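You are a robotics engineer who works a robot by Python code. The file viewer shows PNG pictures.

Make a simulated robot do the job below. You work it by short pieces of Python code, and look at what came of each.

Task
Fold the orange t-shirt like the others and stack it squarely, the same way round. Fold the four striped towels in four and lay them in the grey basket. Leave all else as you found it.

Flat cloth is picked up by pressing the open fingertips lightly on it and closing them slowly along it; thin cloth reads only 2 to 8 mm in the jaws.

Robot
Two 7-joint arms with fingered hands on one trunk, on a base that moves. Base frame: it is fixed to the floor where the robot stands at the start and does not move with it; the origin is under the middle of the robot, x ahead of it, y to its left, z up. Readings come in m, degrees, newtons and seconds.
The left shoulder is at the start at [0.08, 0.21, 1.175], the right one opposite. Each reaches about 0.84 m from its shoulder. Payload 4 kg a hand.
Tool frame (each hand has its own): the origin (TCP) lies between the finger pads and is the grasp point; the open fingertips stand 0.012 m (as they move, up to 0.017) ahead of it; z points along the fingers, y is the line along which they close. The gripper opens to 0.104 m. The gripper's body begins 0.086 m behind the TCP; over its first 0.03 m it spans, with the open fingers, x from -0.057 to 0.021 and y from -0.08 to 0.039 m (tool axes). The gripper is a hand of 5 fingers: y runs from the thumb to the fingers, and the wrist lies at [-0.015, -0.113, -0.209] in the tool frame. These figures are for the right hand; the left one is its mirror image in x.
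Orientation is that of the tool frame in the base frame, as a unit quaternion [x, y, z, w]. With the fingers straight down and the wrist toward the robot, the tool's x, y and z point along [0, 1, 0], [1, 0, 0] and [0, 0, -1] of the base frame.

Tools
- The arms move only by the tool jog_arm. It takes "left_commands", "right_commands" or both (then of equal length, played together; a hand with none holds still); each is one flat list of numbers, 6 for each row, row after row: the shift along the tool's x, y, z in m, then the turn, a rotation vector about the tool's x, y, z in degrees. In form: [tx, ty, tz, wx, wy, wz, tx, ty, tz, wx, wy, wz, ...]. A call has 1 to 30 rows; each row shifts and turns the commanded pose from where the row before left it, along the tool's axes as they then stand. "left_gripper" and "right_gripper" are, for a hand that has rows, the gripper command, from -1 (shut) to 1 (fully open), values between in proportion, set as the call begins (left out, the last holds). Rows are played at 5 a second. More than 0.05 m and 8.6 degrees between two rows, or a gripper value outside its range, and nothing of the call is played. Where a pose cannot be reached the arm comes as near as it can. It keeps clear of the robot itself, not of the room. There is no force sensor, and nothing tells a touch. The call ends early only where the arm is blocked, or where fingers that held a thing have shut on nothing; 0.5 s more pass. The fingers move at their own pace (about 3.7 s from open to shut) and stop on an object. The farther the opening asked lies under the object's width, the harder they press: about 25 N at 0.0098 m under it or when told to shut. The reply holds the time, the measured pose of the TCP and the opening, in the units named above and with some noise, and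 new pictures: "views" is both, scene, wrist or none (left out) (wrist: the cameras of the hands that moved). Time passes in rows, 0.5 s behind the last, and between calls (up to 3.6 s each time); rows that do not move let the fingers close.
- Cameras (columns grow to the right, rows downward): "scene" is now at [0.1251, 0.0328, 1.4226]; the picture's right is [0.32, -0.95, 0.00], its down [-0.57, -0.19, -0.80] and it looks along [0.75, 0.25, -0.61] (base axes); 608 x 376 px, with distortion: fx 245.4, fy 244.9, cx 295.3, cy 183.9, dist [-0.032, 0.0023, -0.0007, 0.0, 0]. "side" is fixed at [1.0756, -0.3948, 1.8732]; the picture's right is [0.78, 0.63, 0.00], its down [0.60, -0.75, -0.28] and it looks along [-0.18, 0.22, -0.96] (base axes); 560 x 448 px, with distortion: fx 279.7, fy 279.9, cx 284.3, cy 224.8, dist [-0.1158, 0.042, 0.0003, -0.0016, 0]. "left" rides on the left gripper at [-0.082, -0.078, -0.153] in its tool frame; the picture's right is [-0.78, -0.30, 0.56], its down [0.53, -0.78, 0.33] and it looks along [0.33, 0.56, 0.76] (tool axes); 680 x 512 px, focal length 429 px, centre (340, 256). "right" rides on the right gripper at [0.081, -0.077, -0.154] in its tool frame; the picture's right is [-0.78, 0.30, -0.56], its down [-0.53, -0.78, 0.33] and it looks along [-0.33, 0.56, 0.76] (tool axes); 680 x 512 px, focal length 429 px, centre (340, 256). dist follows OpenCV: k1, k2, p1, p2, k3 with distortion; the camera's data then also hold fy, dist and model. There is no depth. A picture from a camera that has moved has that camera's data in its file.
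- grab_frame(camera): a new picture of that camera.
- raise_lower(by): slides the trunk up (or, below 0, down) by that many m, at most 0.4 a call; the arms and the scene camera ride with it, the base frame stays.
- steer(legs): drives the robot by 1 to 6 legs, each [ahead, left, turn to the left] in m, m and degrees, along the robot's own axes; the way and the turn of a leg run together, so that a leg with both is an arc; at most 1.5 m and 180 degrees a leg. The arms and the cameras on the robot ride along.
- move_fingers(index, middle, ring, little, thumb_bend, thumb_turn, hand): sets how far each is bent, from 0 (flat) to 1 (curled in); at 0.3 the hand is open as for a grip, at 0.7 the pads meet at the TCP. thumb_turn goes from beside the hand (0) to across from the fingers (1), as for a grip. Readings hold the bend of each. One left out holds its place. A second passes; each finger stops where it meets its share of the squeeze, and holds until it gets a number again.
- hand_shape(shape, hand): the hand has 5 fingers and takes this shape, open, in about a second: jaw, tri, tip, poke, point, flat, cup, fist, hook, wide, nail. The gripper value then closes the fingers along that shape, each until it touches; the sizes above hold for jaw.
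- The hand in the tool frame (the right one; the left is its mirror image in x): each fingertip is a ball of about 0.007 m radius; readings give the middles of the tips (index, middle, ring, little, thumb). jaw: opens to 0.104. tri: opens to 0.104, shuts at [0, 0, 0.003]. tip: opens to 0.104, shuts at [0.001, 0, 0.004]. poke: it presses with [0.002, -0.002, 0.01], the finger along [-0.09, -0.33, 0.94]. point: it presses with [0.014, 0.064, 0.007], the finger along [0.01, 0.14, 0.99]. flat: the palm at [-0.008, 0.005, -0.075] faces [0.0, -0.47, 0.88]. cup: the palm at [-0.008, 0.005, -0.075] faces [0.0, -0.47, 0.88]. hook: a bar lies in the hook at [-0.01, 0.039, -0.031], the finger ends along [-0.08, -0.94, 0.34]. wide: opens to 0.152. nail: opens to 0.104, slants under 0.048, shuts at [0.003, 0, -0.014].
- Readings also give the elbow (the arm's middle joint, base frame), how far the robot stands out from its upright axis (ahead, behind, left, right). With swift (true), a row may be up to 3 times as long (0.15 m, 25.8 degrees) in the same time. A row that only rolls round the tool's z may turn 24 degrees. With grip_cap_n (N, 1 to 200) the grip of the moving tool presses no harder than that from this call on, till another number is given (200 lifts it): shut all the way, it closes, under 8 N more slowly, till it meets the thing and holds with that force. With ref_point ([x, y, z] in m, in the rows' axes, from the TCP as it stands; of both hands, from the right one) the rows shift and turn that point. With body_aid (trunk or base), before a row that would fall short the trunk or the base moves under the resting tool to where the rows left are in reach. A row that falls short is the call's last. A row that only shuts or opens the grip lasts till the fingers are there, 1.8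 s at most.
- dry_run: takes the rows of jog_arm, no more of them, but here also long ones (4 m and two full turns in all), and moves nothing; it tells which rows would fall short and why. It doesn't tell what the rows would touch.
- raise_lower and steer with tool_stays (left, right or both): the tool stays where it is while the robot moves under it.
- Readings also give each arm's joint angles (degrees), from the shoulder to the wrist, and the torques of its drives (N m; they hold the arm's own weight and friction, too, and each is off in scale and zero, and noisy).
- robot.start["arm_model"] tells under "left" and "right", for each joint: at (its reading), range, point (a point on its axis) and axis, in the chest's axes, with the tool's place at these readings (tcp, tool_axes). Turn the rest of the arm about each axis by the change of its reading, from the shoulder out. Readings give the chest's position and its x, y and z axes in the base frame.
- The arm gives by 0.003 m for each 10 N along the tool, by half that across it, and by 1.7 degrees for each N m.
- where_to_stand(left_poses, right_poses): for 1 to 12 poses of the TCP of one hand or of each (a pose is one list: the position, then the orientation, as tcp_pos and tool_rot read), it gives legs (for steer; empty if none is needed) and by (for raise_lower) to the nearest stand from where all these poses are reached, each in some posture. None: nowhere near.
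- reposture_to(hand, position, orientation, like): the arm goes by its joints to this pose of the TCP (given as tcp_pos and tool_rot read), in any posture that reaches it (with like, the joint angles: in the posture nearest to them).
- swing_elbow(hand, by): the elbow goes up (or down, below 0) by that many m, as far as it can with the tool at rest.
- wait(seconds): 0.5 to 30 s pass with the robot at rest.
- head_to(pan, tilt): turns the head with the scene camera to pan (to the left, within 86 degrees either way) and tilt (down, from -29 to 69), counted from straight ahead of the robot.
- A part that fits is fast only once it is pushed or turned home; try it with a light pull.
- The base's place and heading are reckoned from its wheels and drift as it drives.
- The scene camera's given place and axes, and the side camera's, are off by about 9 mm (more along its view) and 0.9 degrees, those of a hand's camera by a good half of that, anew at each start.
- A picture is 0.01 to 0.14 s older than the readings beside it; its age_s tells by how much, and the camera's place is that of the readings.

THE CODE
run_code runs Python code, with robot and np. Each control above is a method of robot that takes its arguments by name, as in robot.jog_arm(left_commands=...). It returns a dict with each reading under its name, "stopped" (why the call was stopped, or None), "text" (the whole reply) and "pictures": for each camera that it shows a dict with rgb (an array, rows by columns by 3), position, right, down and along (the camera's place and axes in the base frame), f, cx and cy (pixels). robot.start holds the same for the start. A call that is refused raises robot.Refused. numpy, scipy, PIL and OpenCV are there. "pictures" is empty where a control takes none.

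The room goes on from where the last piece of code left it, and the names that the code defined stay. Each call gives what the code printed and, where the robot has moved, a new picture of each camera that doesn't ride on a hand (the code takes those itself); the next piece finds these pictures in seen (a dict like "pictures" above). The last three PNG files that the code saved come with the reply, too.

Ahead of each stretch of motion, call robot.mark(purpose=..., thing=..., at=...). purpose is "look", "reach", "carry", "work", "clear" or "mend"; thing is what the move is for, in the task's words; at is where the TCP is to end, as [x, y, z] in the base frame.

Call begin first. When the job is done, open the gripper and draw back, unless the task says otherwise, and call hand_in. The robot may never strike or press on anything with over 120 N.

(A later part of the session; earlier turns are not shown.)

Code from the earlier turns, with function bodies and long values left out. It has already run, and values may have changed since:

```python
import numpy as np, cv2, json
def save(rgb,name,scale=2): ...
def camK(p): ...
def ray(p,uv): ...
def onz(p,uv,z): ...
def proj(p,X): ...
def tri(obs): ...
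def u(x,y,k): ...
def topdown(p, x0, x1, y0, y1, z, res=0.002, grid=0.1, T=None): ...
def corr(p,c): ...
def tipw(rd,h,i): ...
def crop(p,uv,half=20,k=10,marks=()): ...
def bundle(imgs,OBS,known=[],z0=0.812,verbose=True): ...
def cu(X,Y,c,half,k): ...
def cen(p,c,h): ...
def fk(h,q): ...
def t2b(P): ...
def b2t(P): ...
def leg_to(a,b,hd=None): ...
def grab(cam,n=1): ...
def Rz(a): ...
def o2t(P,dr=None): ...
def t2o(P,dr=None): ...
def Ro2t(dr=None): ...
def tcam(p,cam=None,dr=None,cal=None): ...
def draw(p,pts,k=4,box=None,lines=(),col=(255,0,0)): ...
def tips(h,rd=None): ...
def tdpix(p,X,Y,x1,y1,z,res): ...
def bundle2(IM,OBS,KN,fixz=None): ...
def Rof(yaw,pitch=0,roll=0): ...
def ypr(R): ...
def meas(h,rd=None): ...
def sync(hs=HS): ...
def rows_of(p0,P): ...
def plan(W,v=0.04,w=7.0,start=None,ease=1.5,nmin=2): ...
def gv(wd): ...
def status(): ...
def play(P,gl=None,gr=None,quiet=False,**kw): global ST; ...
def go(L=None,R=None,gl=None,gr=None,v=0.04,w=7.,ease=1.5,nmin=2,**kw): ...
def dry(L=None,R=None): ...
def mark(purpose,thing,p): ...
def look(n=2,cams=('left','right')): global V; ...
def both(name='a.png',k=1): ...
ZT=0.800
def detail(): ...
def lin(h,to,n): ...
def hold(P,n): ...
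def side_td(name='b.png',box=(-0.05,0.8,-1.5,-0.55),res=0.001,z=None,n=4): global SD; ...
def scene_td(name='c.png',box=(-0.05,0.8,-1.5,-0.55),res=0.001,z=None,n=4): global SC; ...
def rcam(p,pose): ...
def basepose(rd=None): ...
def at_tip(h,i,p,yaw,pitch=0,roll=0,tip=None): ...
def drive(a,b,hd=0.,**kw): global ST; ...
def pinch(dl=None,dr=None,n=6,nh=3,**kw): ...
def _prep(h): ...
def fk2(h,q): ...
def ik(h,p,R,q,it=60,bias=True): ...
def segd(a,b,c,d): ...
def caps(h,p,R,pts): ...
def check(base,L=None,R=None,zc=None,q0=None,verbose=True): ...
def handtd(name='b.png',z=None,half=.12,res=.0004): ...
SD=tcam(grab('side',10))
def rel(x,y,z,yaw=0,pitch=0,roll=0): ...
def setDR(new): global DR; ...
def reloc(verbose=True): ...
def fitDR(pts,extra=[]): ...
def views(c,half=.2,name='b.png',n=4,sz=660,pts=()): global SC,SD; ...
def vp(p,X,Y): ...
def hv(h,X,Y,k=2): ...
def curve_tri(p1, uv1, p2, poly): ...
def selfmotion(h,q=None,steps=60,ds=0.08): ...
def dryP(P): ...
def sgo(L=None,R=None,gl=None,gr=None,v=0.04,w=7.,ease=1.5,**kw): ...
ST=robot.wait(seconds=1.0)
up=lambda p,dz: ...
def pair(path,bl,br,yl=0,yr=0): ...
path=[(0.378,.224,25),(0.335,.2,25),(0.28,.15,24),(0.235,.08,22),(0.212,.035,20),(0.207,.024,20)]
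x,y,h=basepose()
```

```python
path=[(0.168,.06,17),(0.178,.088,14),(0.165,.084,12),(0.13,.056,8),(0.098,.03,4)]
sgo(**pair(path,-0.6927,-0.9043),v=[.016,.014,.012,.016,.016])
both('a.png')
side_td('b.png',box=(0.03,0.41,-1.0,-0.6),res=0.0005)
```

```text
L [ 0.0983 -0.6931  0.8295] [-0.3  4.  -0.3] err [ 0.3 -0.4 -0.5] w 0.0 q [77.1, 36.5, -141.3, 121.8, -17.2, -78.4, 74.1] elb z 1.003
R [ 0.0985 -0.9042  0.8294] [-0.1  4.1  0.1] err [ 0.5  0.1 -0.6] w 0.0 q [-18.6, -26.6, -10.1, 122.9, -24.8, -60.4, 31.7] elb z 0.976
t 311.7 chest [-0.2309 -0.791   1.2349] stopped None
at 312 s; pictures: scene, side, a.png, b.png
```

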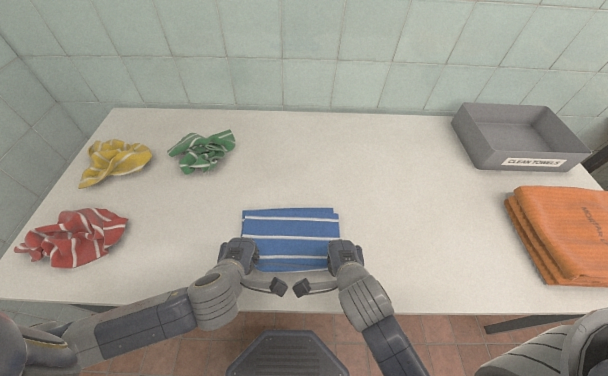

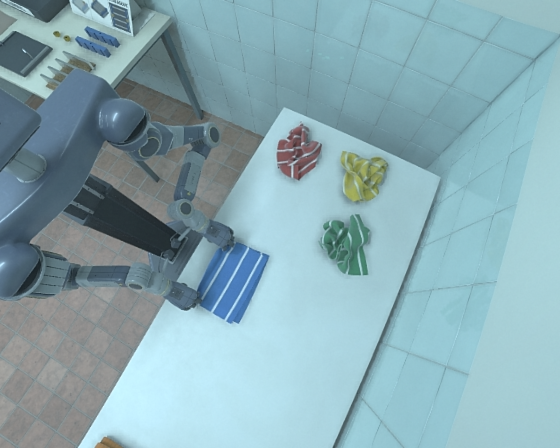

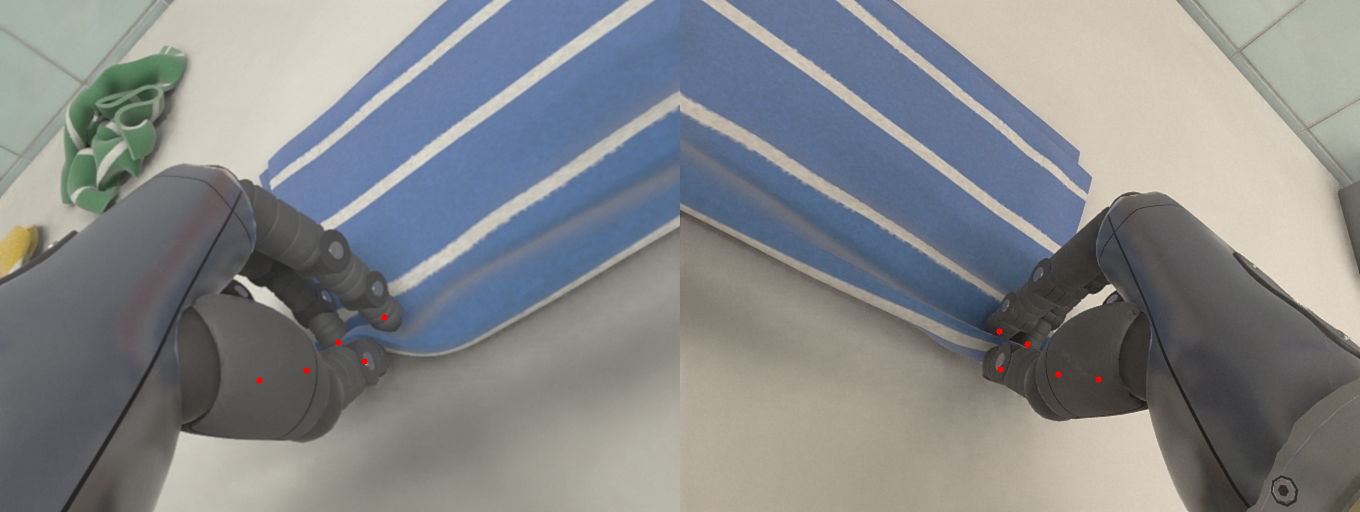

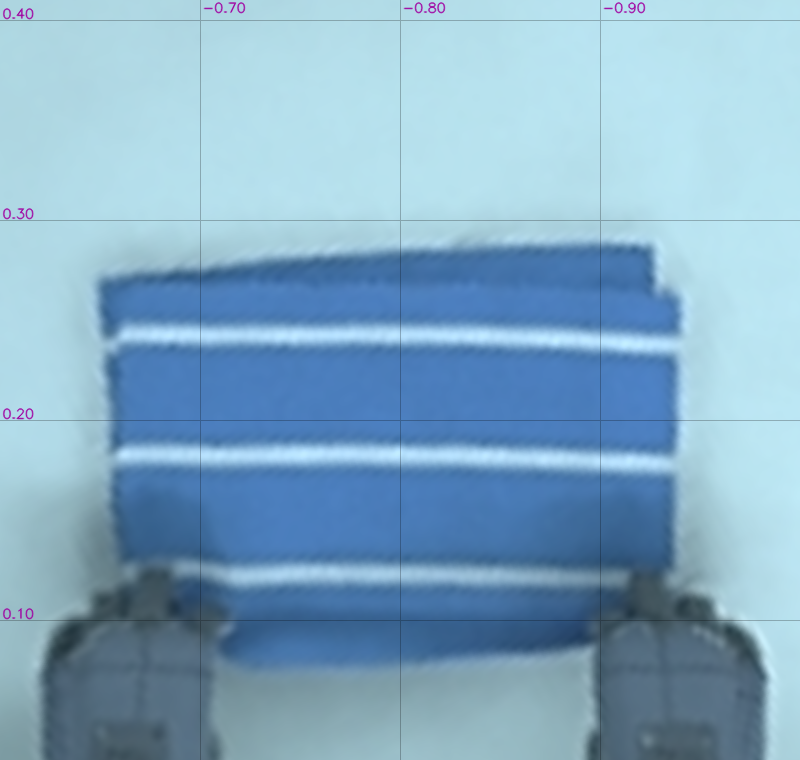

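```python
mark('clear','blue towel',[0.06,-0.69,ZT+.07])
path=[(0.078,.031,-2),(0.06,.034,-8),(0.058,.07,-8)]
sgo(**pair(path,-0.6927,-0.9043),gl=.045,gr=.045,v=[.005,.007,.02])
both('a.png')
side_td('b.png',box=(0.0,0.38,-1.0,-0.6),res=0.0005)
```

```text
L [ 0.0582 -0.6923  0.8695] [-0.2 -7.8 -0.2] err [ 0.2  0.4 -0.5] w 0.0457 q [76.4, 31.5, -131.6, 131.0, -2.7, -94.4, 62.1] elb z 0.986
R [ 0.0579 -0.9041  0.8696] [ 0.1 -8.  -0. ] err [-0.1  0.2 -0.4] w 0.045 q [-17.6, -20.1, -12.2, 132.3, -17.5, -86.4, 25.2] elb z 0.959
t 314.2 chest [-0.2309 -0.791   1.2344] stopped None
at 314 s; pictures: scene, side, a.png, b.png
```

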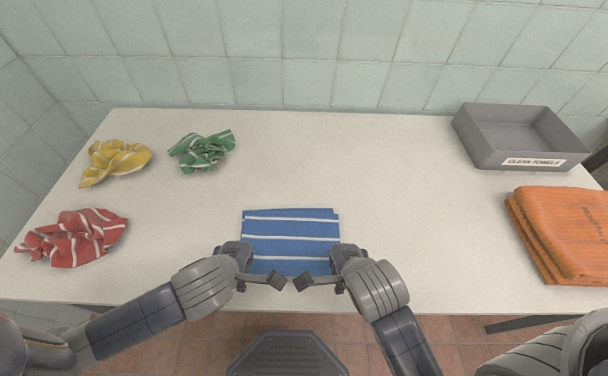

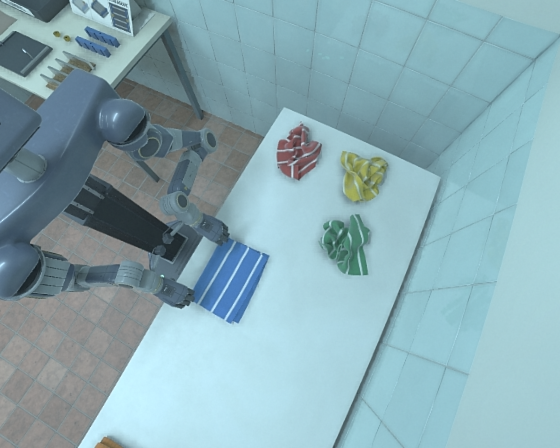

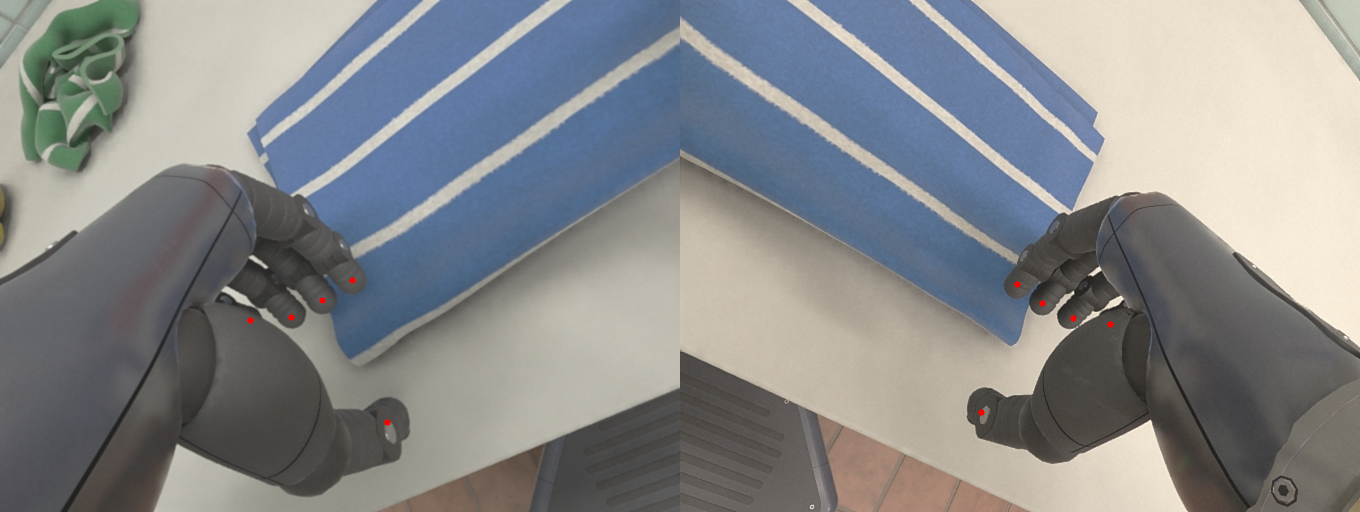

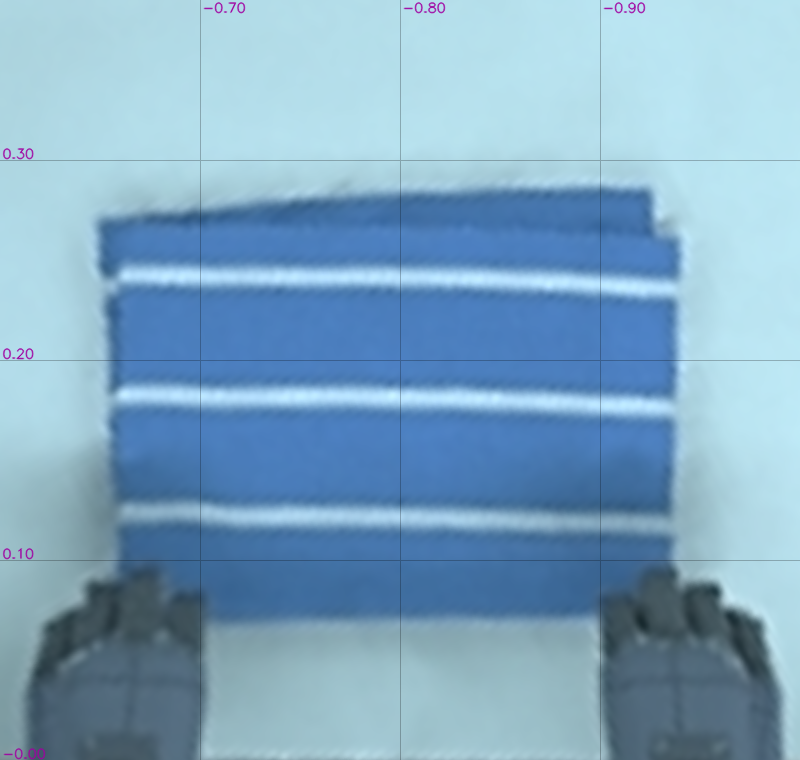

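```python
SC=tcam(grab('scene',6))
save(draw(SC,[],6,(440,90,608,190)),'a.png',1)
for ba in (-0.231,-0.28,-0.32):
  for r in (0,10):
    print('base',ba,'roll',r)
    check((ba,-0.79,0),L=[[0.119,-0.795,ZT+.013,-90,3,r],[0.119,-0.795,ZT+.28,-90,3,r]],R=[[0.229,-0.795,ZT+.013,90,3,-r],[0.229,-0.795,ZT+.28,90,3,-r]])
for base in ((-0.03,-1.50,0),(0.0,-1.50,0),(-0.03,-1.50,-10)):
  for rl,rr in ((15,20),(20,28)):
    print(base,rl,rr)
    bs=[(-1.76,.28),(-1.76,.15),(-1.62,.03),(-1.50,.15),(-1.64,.03)]
    check(base,L=[[0.545,b,ZT+z,-90,0,rl] for b,z in bs],R=[[0.655,b,ZT+z,90,0,-rr] for b,z in bs])
```

```text
base -0.231 roll 0
0 l err 0.000 lim j6  49 d 0.37 elbz 0.98 body 0.29 | r err 0.000 lim j6  33 d 0.46 elbz 0.96 body 0.37 | gap 0.020
1 l err 0.000 lim j4  36 d 0.30 elbz 1.14 body 0.15 | r err 0.000 lim j6  31 d 0.41 elbz 1.14 body 0.26 | gap 0.020
base -0.231 roll 10
0 l err 0.000 lim j3  39 d 0.35 elbz 1.01 body 0.26 | r err 0.000 lim j6  37 d 0.43 elbz 0.95 body 0.35 | gap 0.020
1 l err 0.000 lim j4  28 d 0.27 elbz 1.15 body 0.13 | r err 0.000 lim j6  35 d 0.37 elbz 1.13 body 0.23 | gap 0.020
base -0.28 roll 0
0 l err 0.000 lim j6  44 d 0.41 elbz 0.97 body 0.32 | r err 0.000 lim j6  35 d 0.50 elbz 0.98 body 0.40 | gap 0.020
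1 l err 0.000 lim j6  34 d 0.35 elbz 1.14 body 0.20 | r err 0.000 lim j6  28 d 0.46 elbz 1.14 body 0.31 | gap 0.020
base -0.28 roll 10
0 l err 0.000 lim j6  53 d 0.38 elbz 0.97 body 0.30 | r err 0.000 lim j6  40 d 0.47 elbz 0.96 body 0.39 | gap 0.020
1 l err 0.000 lim j6  38 d 0.32 elbz 1.14 body 0.17 | r err 0.000 lim j6  33 d 0.42 elbz 1.13 body 0.28 | gap 0.020
base -0.32 roll 0
0 l err 0.000 lim j6  44 d 0.44 elbz 0.98 body 0.35 | r err 0.000 lim j6  37 d 0.54 elbz 1.01 body 0.44 | gap 0.020
1 l err 0.000 lim j6  32 d 0.39 elbz 1.14 body 0.24 | r err 0.000 lim j6  26 d 0.50 elbz 1.15 body 0.35 | gap 0.020
base -0.32 roll 10
0 l err 0.000 lim j6  51 d 0.41 elbz 0.97 body 0.34 | r err 0.000 lim j6  42 d 0.51 elbz 0.98 body 0.43 | gap 0.020
1 l err 0.000 lim j6  36 d 0.35 elbz 1.13 body 0.21 | r err 0.000 lim j6  32 d 0.46 elbz 1.13 body 0.32 | gap 0.020
(-0.03, -1.5, 0) 15 20
0 l err 0.000 lim j4  20 d 0.58 elbz 1.19 body 0.34 | r err 0.000 lim j6  20 d 0.58 elbz 1.18 body 0.45 | gap 0.008
1 l err 0.000 lim j4  17 d 0.58 elbz 1.13 body 0.37 | r err 0.000 lim j4  21 d 0.58 elbz 1.12 body 0.48 | gap 0.008
2 l err 0.000 lim j4  41 d 0.54 elbz 1.02 body 0.43 | r err 0.000 lim j4  16 d 0.59 elbz 1.07 body 0.52 | gap 0.008
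3 l err 0.000 lim j6  37 d 0.47 elbz 1.04 body 0.37 | r err 0.000 lim j4  30 d 0.56 elbz 1.09 body 0.47 | gap 0.008
4 l err 0.000 lim j4  37 d 0.55 elbz 1.03 body 0.43 | r err 0.000 lim j4  15 d 0.59 elbz 1.07 body 0.52 | gap 0.008
(-0.03, -1.5, 0) 20 28
0 l err 0.000 lim j4  29 d 0.57 elbz 1.17 body 0.33 | r err 0.000 lim j6  26 d 0.55 elbz 1.14 body 0.44 | gap 0.000
1 l err 0.000 lim j4  27 d 0.57 elbz 1.11 body 0.37 | r err 0.000 lim j6  35 d 0.55 elbz 1.08 body 0.48 | gap 0.000
2 l err 0.000 lim j4  47 d 0.53 elbz 1.01 body 0.42 | r err 0.000 lim j4  31 d 0.56 elbz 1.04 body 0.50 | gap 0.000
3 l err 0.000 lim j6  39 d 0.46 elbz 1.03 body 0.37 | r err 0.000 lim j4  43 d 0.54 elbz 1.07 body 0.46 | gap 0.000
4 l err 0.000 lim j4  43 d 0.54 elbz 1.02 body 0.42 | r err 0.000 lim j4  30 d 0.57 elbz 1.04 body 0.50 | gap 0.000
(0.0, -1.5, 0) 15 20
0 l err 0.000 lim j4  34 d 0.56 elbz 1.17 body 0.31 | r err 0.000 lim j6  21 d 0.55 elbz 1.16 body 0.42 | gap 0.008
1 l err 0.000 lim j4  32 d 0.56 elbz 1.10 body 0.35 | r err 0.000 lim j6  30 d 0.55 elbz 1.09 body 0.45 | gap 0.008
2 l err 0.000 lim j4  51 d 0.52 elbz 1.00 body 0.40 | r err 0.000 lim j4  34 d 0.56 elbz 1.04 body 0.49 | gap 0.008
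3 l err 0.000 lim j6  38 d 0.45 elbz 1.04 body 0.35 | r err 0.000 lim j6  42 d 0.54 elbz 1.07 body 0.44 | gap 0.008
4 l err 0.000 lim j4  48 d 0.53 elbz 1.02 body 0.40 | r err 0.000 lim j4  33 d 0.56 elbz 1.04 body 0.49 | gap 0.008
(0.0, -1.5, 0) 20 28
0 l err 0.000 lim j4  41 d 0.54 elbz 1.15 body 0.30 | r err 0.000 lim j6  27 d 0.52 elbz 1.13 body 0.41 | gap 0.000
1 l err 0.000 lim j4  39 d 0.55 elbz 1.08 body 0.34 | r err 0.000 lim j6  35 d 0.53 elbz 1.07 body 0.45 | gap 0.000
2 l err 0.000 lim j4  56 d 0.51 elbz 0.99 body 0.39 | r err 0.000 lim j4  44 d 0.54 elbz 1.01 body 0.47 | gap 0.000
3 l err 0.000 lim j6  39 d 0.43 elbz 1.02 body 0.34 | r err 0.000 lim j6  48 d 0.51 elbz 1.05 body 0.43 | gap 0.000
4 l err 0.000 lim j4  53 d 0.51 elbz 1.01 body 0.39 | r err 0.000 lim j4  43 d 0.54 elbz 1.01 body 0.47 | gap 0.000
(-0.03, -1.5, -10) 15 20
0 l err 0.000 lim j6  40 d 0.54 elbz 1.15 body 0.36 | r err 0.133 lim j4   0 d 0.60 elbz 1.26 body 0.49 | gap 0.008
1 l err 0.000 lim j4  39 d 0.55 elbz 1.08 body 0.40 | r err 0.077 lim j4   0 d 0.60 elbz 1.19 body 0.52 | gap 0.008
2 l err 0.000 lim j6  52 d 0.51 elbz 1.00 body 0.42 | r err 0.118 lim j4   0 d 0.60 elbz 1.14 body 0.52 | gap 0.008
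3 l err 0.000 lim j6  36 d 0.44 elbz 1.03 body 0.35 | r err 0.075 lim j4   0 d 0.60 elbz 1.18 body 0.47 | gap 0.008
4 l err 0.000 lim j4  52 d 0.52 elbz 1.01 body 0.43 | r err 0.132 lim j4   0 d 0.60 elbz 1.14 body 0.53 | gap 0.008
(-0.03, -1.5, -10) 20 28
0 l err 0.000 lim j6  41 d 0.53 elbz 1.14 body 0.35 | r err 0.000 lim j4  20 d 0.58 elbz 1.18 body 0.47 | gap 0.000
1 l err 0.000 lim j4  45 d 0.53 elbz 1.07 body 0.39 | r err 0.000 lim j4  14 d 0.59 elbz 1.13 body 0.51 | gap 0.000
2 l err 0.000 lim j6  55 d 0.49 elbz 0.99 body 0.41 | r err 0.010 lim j4   0 d 0.60 elbz 1.11 body 0.52 | gap 0.000
3 l err 0.000 lim j6  38 d 0.42 elbz 1.02 body 0.35 | r err 0.000 lim j4  22 d 0.58 elbz 1.11 body 0.47 | gap 0.000
4 l err 0.000 lim j4  57 d 0.50 elbz 1.00 body 0.41 | r err 0.025 lim j4   0 d 0.60 elbz 1.11 body 0.53 | gap 0.000
at 314 s; pictures: a.png
```

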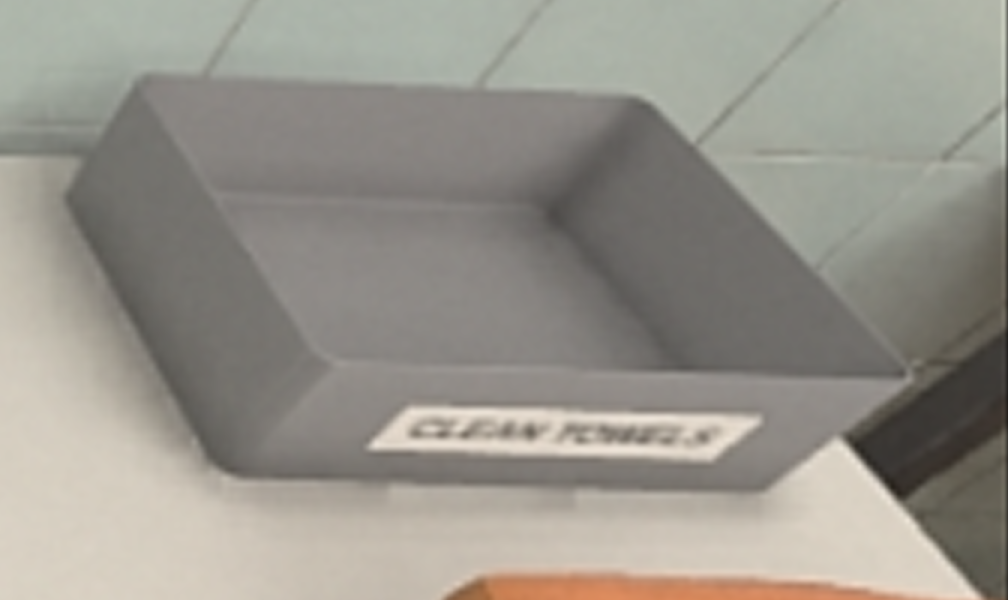

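```python
f=lambda X,Y:(440+(X+.5)/6-.5,90+(Y+.5)/6-.5)
for nm,uv in dict(nl=(215,470),nr=(772,491),fl=(66,200),fr_in=(548,205)).items(): print(nm,onz(SC,f(*uv),ZT).round(3))
for z in (.08,.09,.10):
    print(z,[onz(SC,f(*uv),ZT+z).round(3)[:2] for uv in ((328,360),(912,378),(138,74),(642,96))])
print({k:v for k,v in ST.items() if 'stand' in k or 'out' in k})
```

```text
nl [ 0.466 -1.459  0.8  ]
nr [ 0.459 -1.816  0.8  ]
fl [ 0.719 -1.463  0.8  ]
fr_in [ 0.731 -1.831  0.8  ]
0.08 [array([ 0.48 , -1.483]), array([ 0.479, -1.844]), array([ 0.754, -1.485]), array([ 0.751, -1.848])]
0.09 [array([ 0.47 , -1.472]), array([ 0.469, -1.825]), array([ 0.739, -1.473]), array([ 0.736, -1.83 ])]
0.1 [array([ 0.459, -1.46 ]), array([ 0.458, -1.807]), array([ 0.724, -1.461]), array([ 0.721, -1.812])]
{"left joints allow a turn about the tool's z of": [260.0, -30.0], "right joints allow a turn about the tool's z of": [40.0, -80.0], 'stands out': [0.36, 0.27, 0.45, 0.32]}
at 314 s; pictures: none, as the robot has not moved
```

```python
GL=[0.115,-0.797,ZT+.013,-90,3,8]; GR=[0.232,-0.795,ZT+.013,90,3,-8]
mark('reach','blue towel middle line',GL)
WL=[[0.085,-0.72,ZT+.08,-40,0,3],[0.11,-0.775,ZT+.07,-80,3,7],up(GL,.03)]
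WR=[[0.17,-0.88,ZT+.085,40,0,-3],[0.225,-0.82,ZT+.07,80,3,-7],up(GR,.03)]
P=plan({'left':WL,'right':WR},v=.03)
q=check((-0.231,-0.79,0),L=P['left'][::2],R=P['right'][::2])
assert dryP(P)
play(P,gl=.06,gr=.06)
look(2); handtd('b.png',half=.16,res=.0005)
```

```text
0 l err 0.000 lim j4  16 d 0.21 elbz 1.07 body 0.12 | r err 0.000 lim j4  16 d 0.21 elbz 0.96 body 0.12 | gap 0.002
1 l err 0.000 lim j4  15 d 0.21 elbz 1.07 body 0.12 | r err 0.000 lim j4  19 d 0.23 elbz 0.94 body 0.15 | gap 0.031
2 l err 0.000 lim j4  16 d 0.21 elbz 1.08 body 0.13 | r err 0.000 lim j4  25 d 0.25 elbz 0.94 body 0.18 | gap 0.067
3 l err 0.000 lim j4  18 d 0.22 elbz 1.08 body 0.14 | r err 0.000 lim j6  31 d 0.28 elbz 0.93 body 0.21 | gap 0.095
4 l err 0.000 lim j4  22 d 0.24 elbz 1.07 body 0.16 | r err 0.000 lim j6  30 d 0.32 elbz 0.93 body 0.25 | gap 0.074
5 l err 0.000 lim j4  27 d 0.26 elbz 1.06 body 0.19 | r err 0.000 lim j6  30 d 0.35 elbz 0.94 body 0.28 | gap 0.050
6 l err 0.000 lim j4  33 d 0.29 elbz 1.02 body 0.22 | r err 0.000 lim j6  34 d 0.39 elbz 0.96 body 0.31 | gap 0.031
7 l err 0.000 lim j4  41 d 0.33 elbz 0.99 body 0.25 | r err 0.000 lim j6  39 d 0.42 elbz 0.97 body 0.34 | gap 0.027
L [ 0.1163 -0.7964  0.8431] [-90.1   3.1   8.1] err [1.3 0.6 0.1] w 0.0578 q [39.3, 68.5, -118.6, 106.4, 62.7, -30.4, -17.0] elb z 1.134
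R [ 0.2322 -0.7953  0.8428] [89.9  2.8 -8.1] err [ 0.2 -0.3 -0.2] w 0.0602 q [-11.0, 21.6, -2.0, 83.8, 37.4, -87.2, -75.0] elb z 0.949
t 317.7 chest [-0.2294 -0.7907  1.2349] stopped None
at 318 s; pictures: scene, side, b.png
```

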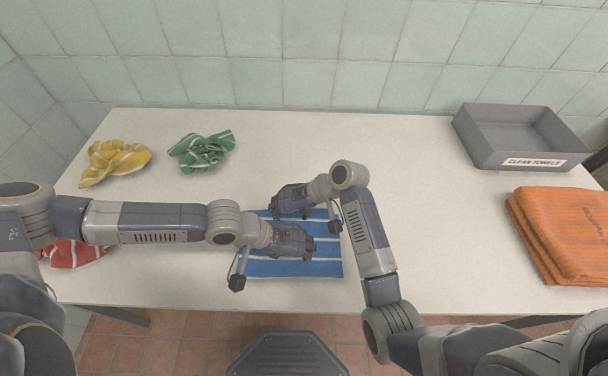

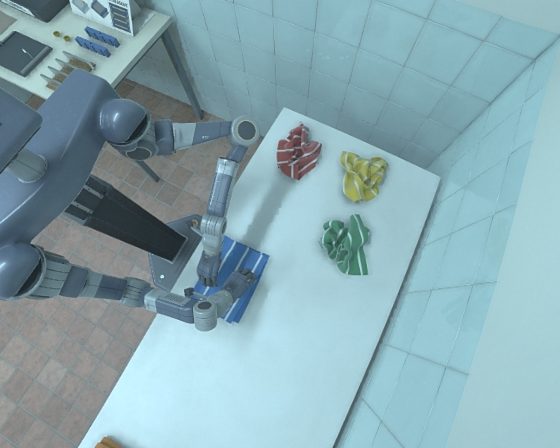

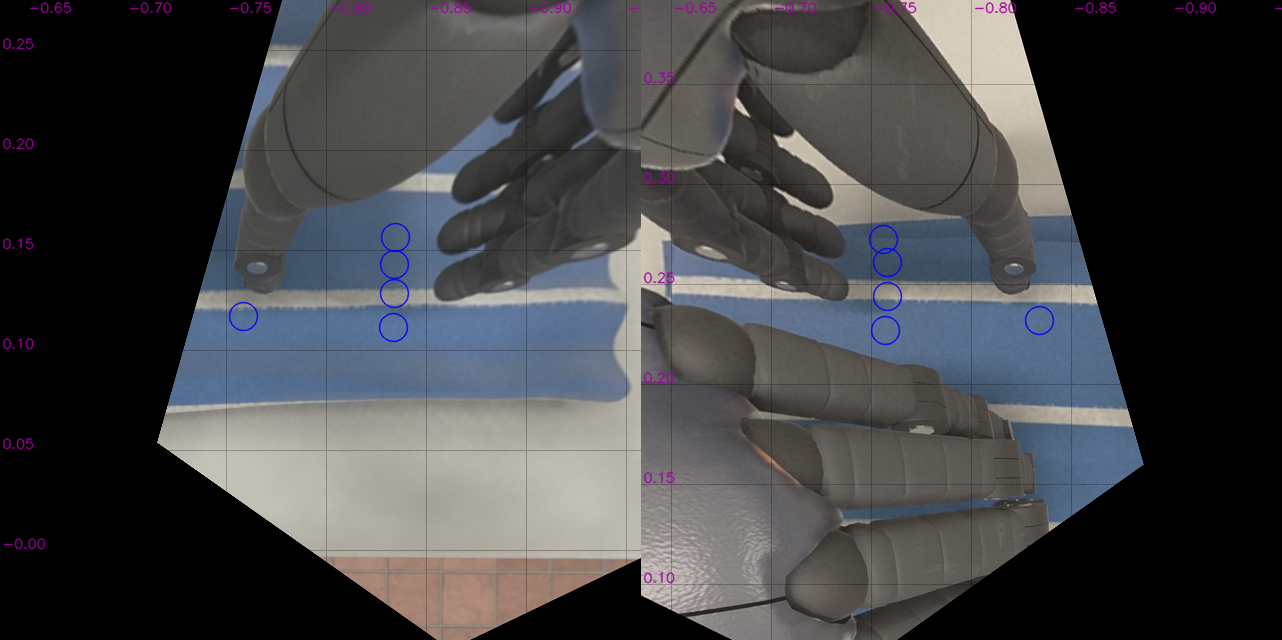

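```python
sgo(L=[GL],R=[GR],v=.012,quiet=True)
mark('work','blue towel second fold',up(GL,.2))
pinch(0,0,n=9,nh=2,quiet=True)
sgo(L=[up(GL,.05)],R=[up(GR,.05)],v=.015)
both('a.png')
views((0.17,-0.8,ZT+.03),0.2,'c.png',n=2)
```

```text
L [ 0.1157 -0.7968  0.8625] [-90.1   3.2   8.1] err [ 0.7  0.2 -0.5] w 0.0 q [39.7, 70.2, -116.2, 109.0, 64.2, -32.7, -16.2] elb z 1.142
R [ 0.2321 -0.7952  0.8632] [89.7  2.8 -8. ] err [ 0.1 -0.2  0.2] w 0.0 q [-10.8, 22.9, -2.3, 86.2, 37.5, -90.0, -72.5] elb z 0.951
t 326.1 chest [-0.2291 -0.7907  1.2349] stopped None
at 326 s; pictures: scene, side, a.png, c.png
```

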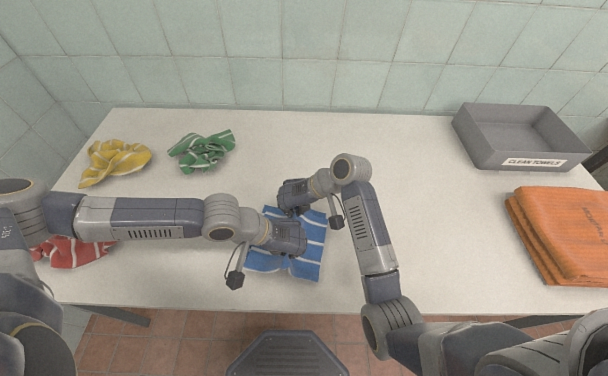

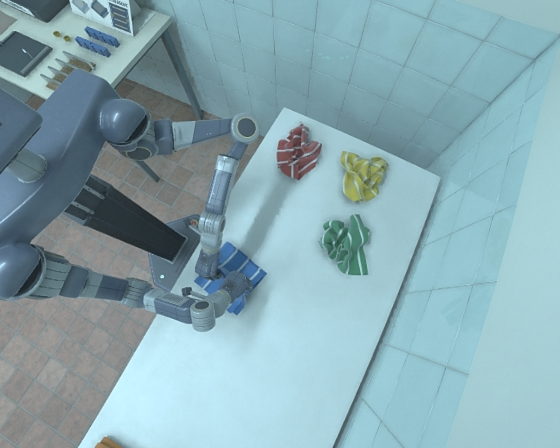

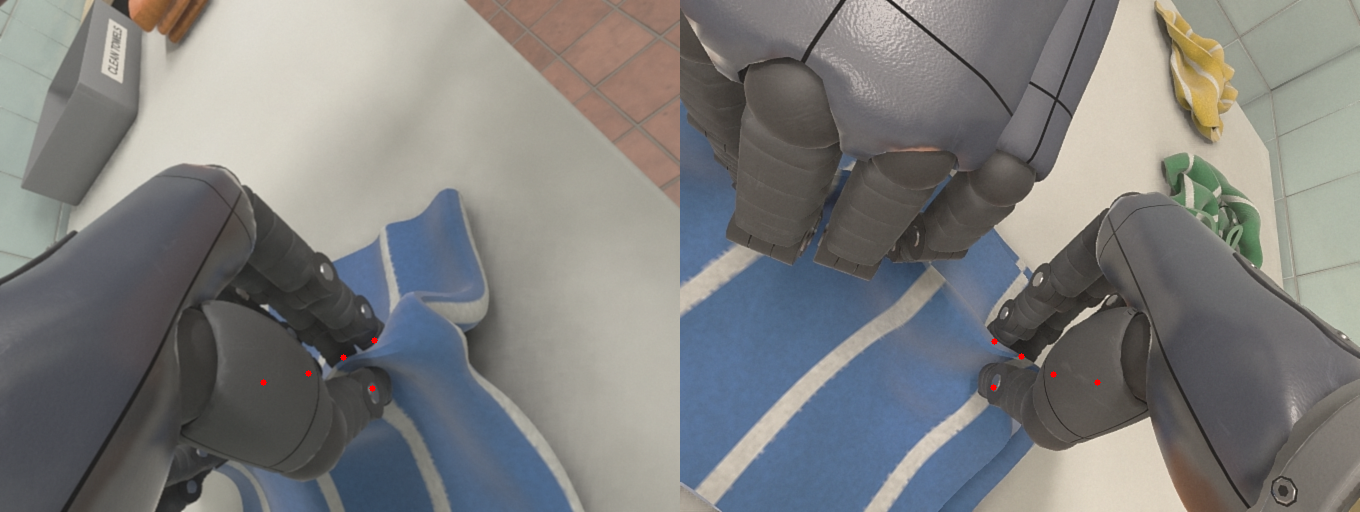

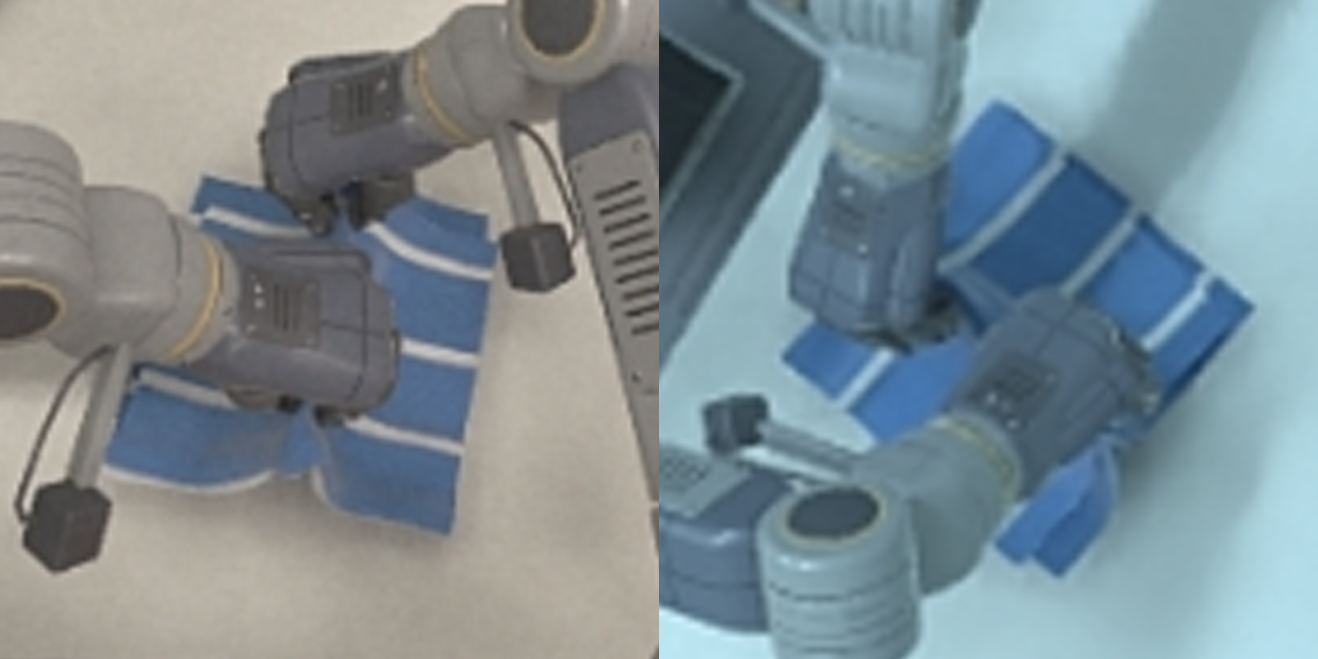

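```python
sgo(L=[up(GL,.11),[0.135,-0.797,ZT+.17,-90,0,10]],R=[up(GR,.11),[0.254,-0.795,ZT+.17,90,0,-10]],v=.018)
both('a.png')
views((0.19,-0.8,ZT+.08),0.2,'c.png',n=2)
```

```text
L [ 0.1359 -0.796   0.9693] [-90.3  -0.1  10.1] err [ 0.9  1.  -0.7] w 0.0 q [36.5, 85.4, -100.4, 115.0, 79.2, -44.5, -13.2] elb z 1.215
R [ 0.2534 -0.7948  0.9695] [ 89.6   0.2 -10.2] err [-0.6  0.2 -0.5] w 0.0 q [-12.4, 36.5, -1.5, 90.4, 35.5, -103.8, -63.3] elb z 0.983
t 328.3 chest [-0.2289 -0.7907  1.2353] stopped None
at 330 s; pictures: scene, side, a.png, c.png
```

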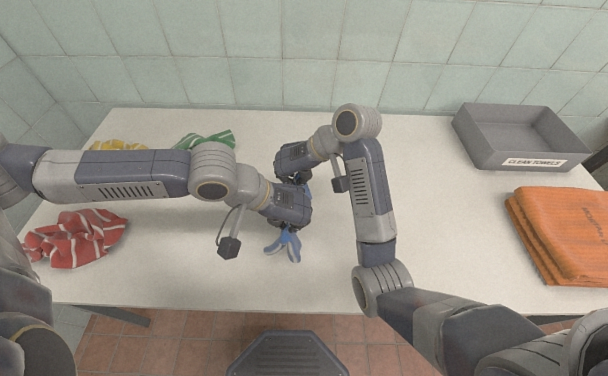

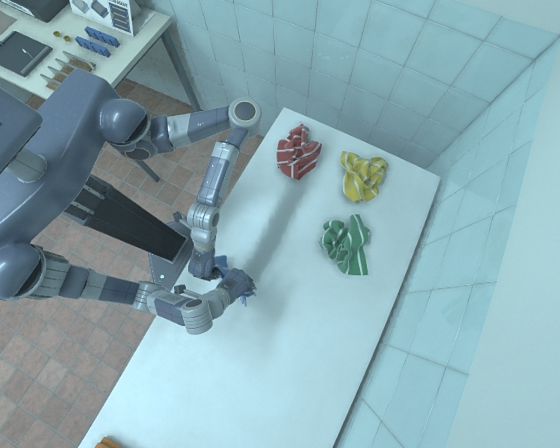

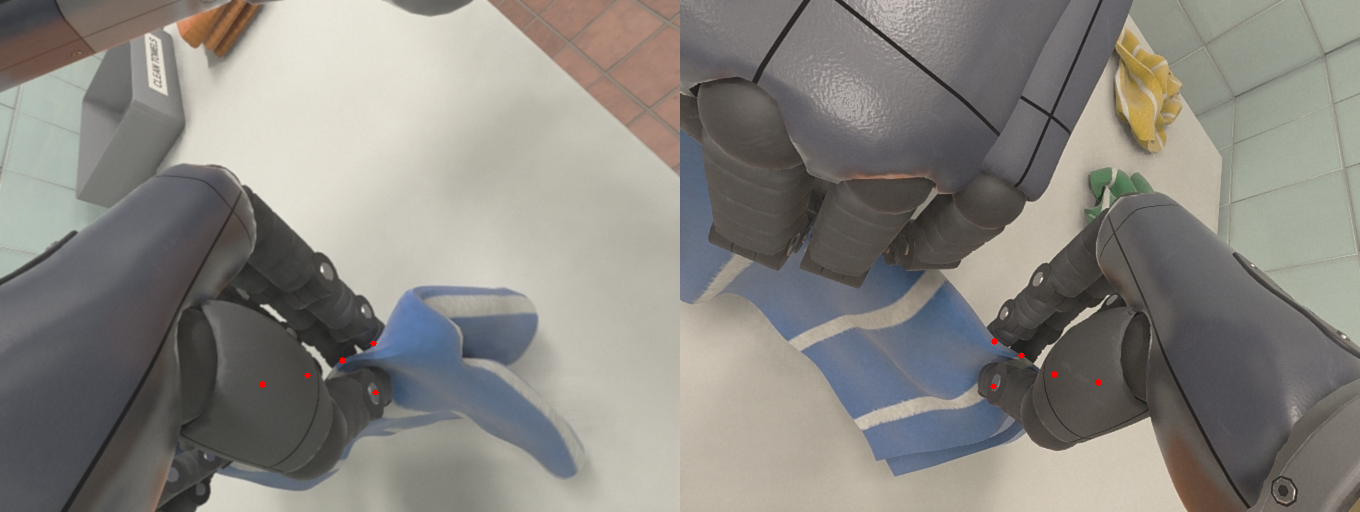

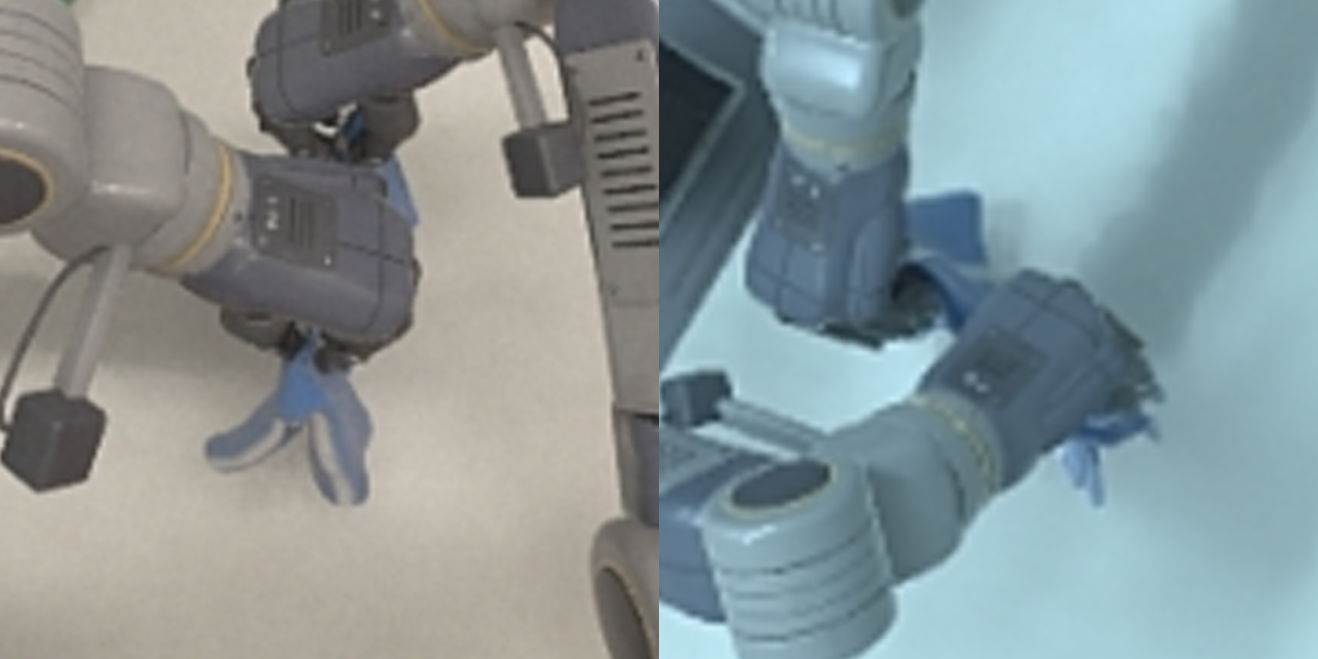

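```python
look(2)
print('near-left',tri([vp(SC,215,457),hv('left',574,473,1)]),tri([vp(SC,215,457),vp(SD,975,195)]))
print('near-right',tri([vp(SC,352,502),hv('left',532,305,1)]))
print('far-right top',tri([hv('right',197,459,1),vp(SD,1097,503)]))
print('far-right low',tri([hv('right',214,476,1),vp(SD,1097,503)]),tri([hv('right',214,476,1),vp(SD,1160,440)]))
save(draw(SD,[],12,(215,260,275,320)),'a.png',1)
save(draw(V['right'],[],2,(0,200,400,512)),'b.png',1)
save(draw(V['left'],[],2,(200,240,640,512)),'c.png',1)
```

```text
near-left (array([ 0.1277, -0.7315,  0.8401]), [0.0003, 0.0003]) (array([ 0.1284, -0.7306,  0.8391]), [0.0009, 0.0009])
near-right (array([ 0.096 , -0.8117,  0.8558]), [0.001, 0.001])
far-right top (array([ 0.2834, -0.8504,  0.8405]), [0.0062, 0.0062])
far-right low (array([ 0.2868, -0.8529,  0.8608]), [0.0023, 0.0023]) (array([ 0.302 , -0.8278,  0.8274]), [0.0206, 0.0206])
at 330 s; pictures: a.png, b.png, c.png
```

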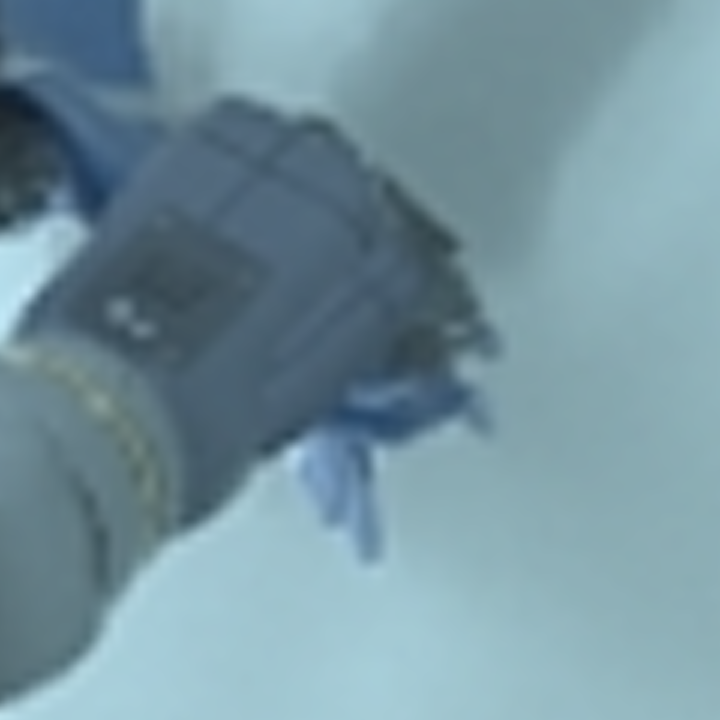

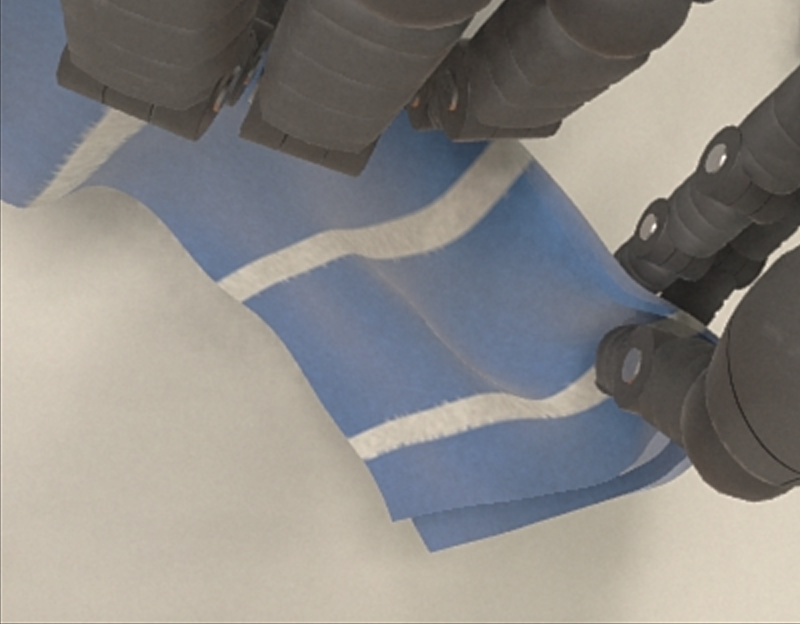

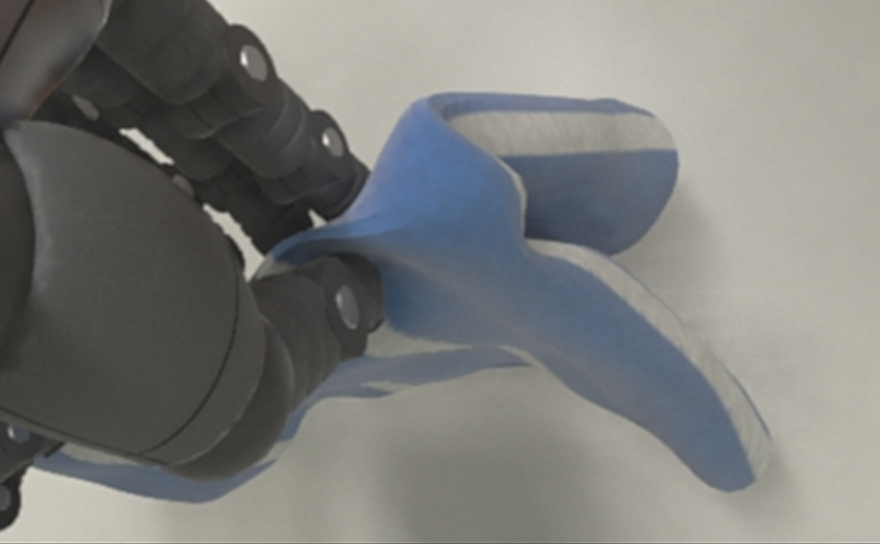

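```python
def ridge(path,aL,aR,r=24): return dict(L=[[aL,b,ZT+z,-90,p,r] for b,z,p in path],R=[[aR,b,ZT+z,90,-p,-r] for b,z,p in path])
path=[(-1.39,.17,0),(-1.46,.135,0),(-1.54,.11,0),(-1.60,.06,0),(-1.63,.035,0),(-1.74,.03,8),(-1.76,.035,12),(-1.74,.2,5)]
q=check((-0.02,-1.49,0),**ridge(path,0.527,0.646))
x,y,h=basepose(); print(x,y,h)
W=ridge([(y+.10,.17,0)],x+.547,x+.666)
P=plan({'left':W['L'],'right':W['R']},v=.025)
print(dryP(P))
q=check((x,y,0),L=P['left'][::2],R=P['right'][::2])
```

```text
0 l err 0.000 lim j6  42 d 0.40 elbz 1.05 body 0.33 | r err 0.000 lim j4  34 d 0.56 elbz 1.09 body 0.44 | gap 0.019
1 l err 0.000 lim j6  45 d 0.42 elbz 1.02 body 0.34 | r err 0.000 lim j4  41 d 0.54 elbz 1.06 body 0.45 | gap 0.019
2 l err 0.000 lim j6  49 d 0.44 elbz 1.01 body 0.35 | r err 0.000 lim j4  45 d 0.53 elbz 1.05 body 0.46 | gap 0.019
3 l err 0.000 lim j6  57 d 0.48 elbz 1.00 body 0.37 | r err 0.000 lim j4  39 d 0.55 elbz 1.03 body 0.48 | gap 0.019
4 l err 0.000 lim j4  56 d 0.51 elbz 1.00 body 0.38 | r err 0.000 lim j4  35 d 0.56 elbz 1.03 body 0.49 | gap 0.019
5 l err 0.000 lim j4  34 d 0.56 elbz 1.03 body 0.39 | r err 0.000 lim j4  30 d 0.57 elbz 1.05 body 0.50 | gap 0.019
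6 l err 0.000 lim j4  31 d 0.56 elbz 1.03 body 0.39 | r err 0.000 lim j4  31 d 0.56 elbz 1.05 body 0.49 | gap 0.019
7 l err 0.000 lim j4  51 d 0.52 elbz 1.07 body 0.32 | r err 0.000 lim j6  30 d 0.54 elbz 1.11 body 0.44 | gap 0.019
-0.23286558047201852 -0.7886515174281253 0.00288841865814953
True
0 l err 0.000 lim j4  34 d 0.30 elbz 1.07 body 0.19 | r err 0.000 lim j6  35 d 0.41 elbz 1.05 body 0.30 | gap 0.026
1 l err 0.000 lim j4  38 d 0.32 elbz 1.06 body 0.22 | r err 0.000 lim j6  40 d 0.44 elbz 1.06 body 0.33 | gap 0.025
2 l err 0.000 lim j6  41 d 0.34 elbz 1.05 body 0.26 | r err 0.000 lim j6  42 d 0.48 elbz 1.06 body 0.36 | gap 0.023
3 l err 0.000 lim j6  41 d 0.37 elbz 1.05 body 0.29 | r err 0.000 lim j6  45 d 0.51 elbz 1.07 body 0.40 | gap 0.021
4 l err 0.000 lim j6  40 d 0.40 elbz 1.04 body 0.32 | r err 0.000 lim j4  37 d 0.55 elbz 1.09 body 0.43 | gap 0.019
at 330 s; pictures: scene, side
```

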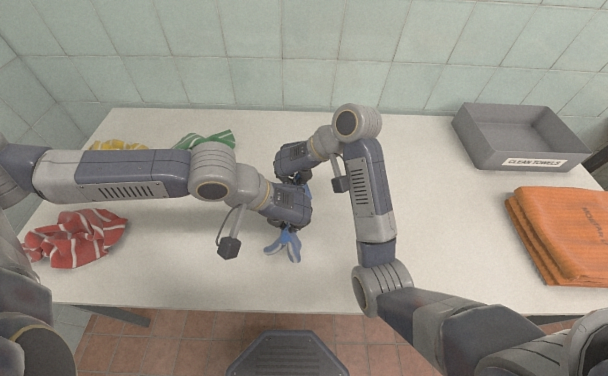

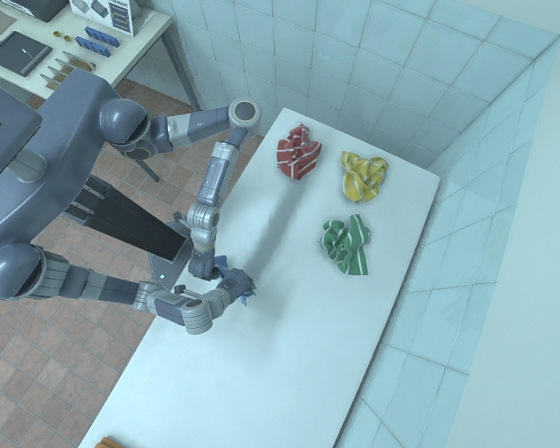

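```python
def ridge(path,aL,aR,rl=18,rr=22): return dict(L=[[aL,b,ZT+z,-90,p,rl] for b,z,p in path],R=[[aR,b,ZT+z,90,-p,-rr] for b,z,p in path])
mark('carry','blue towel',[0.527,-1.39,ZT+.17])
sgo(**ridge([(y+.10,.17,0)],x+.547,x+.666),v=.025,quiet=True)
drive(-0.02,-1.485,0)
ST=robot.head_to(pan=-5,tilt=45) if False else ST
both('a.png')
SC=tcam(grab('scene',4)); save(draw(SC,[(a,b,ZT+z) for a in (.46,.722) for b in (-1.46,-1.812) for z in (0,.1)],2),'b.png',1)
```

```text
base [-0.0143 -1.471  -0.0023] None
L [ 0.53   -1.367   0.9685] [-90.1   0.   17.9] err [0. 0. 0.] w 0.0 q [43.4, 81.1, -92.4, 84.3, 103.0, -51.4, -63.1] elb z 1.188
R [ 0.6481 -1.3679  0.9697] [ 89.7  -0.2 -21.8] err [0. 0. 0.] w 0.0 q [-19.6, 65.4, -4.5, 36.6, 32.1, -69.9, -76.9] elb z 1.091
t 336.8 chest [-0.0129 -1.4685  1.2339] stopped None
at 339 s; pictures: scene, side, a.png, b.png
```

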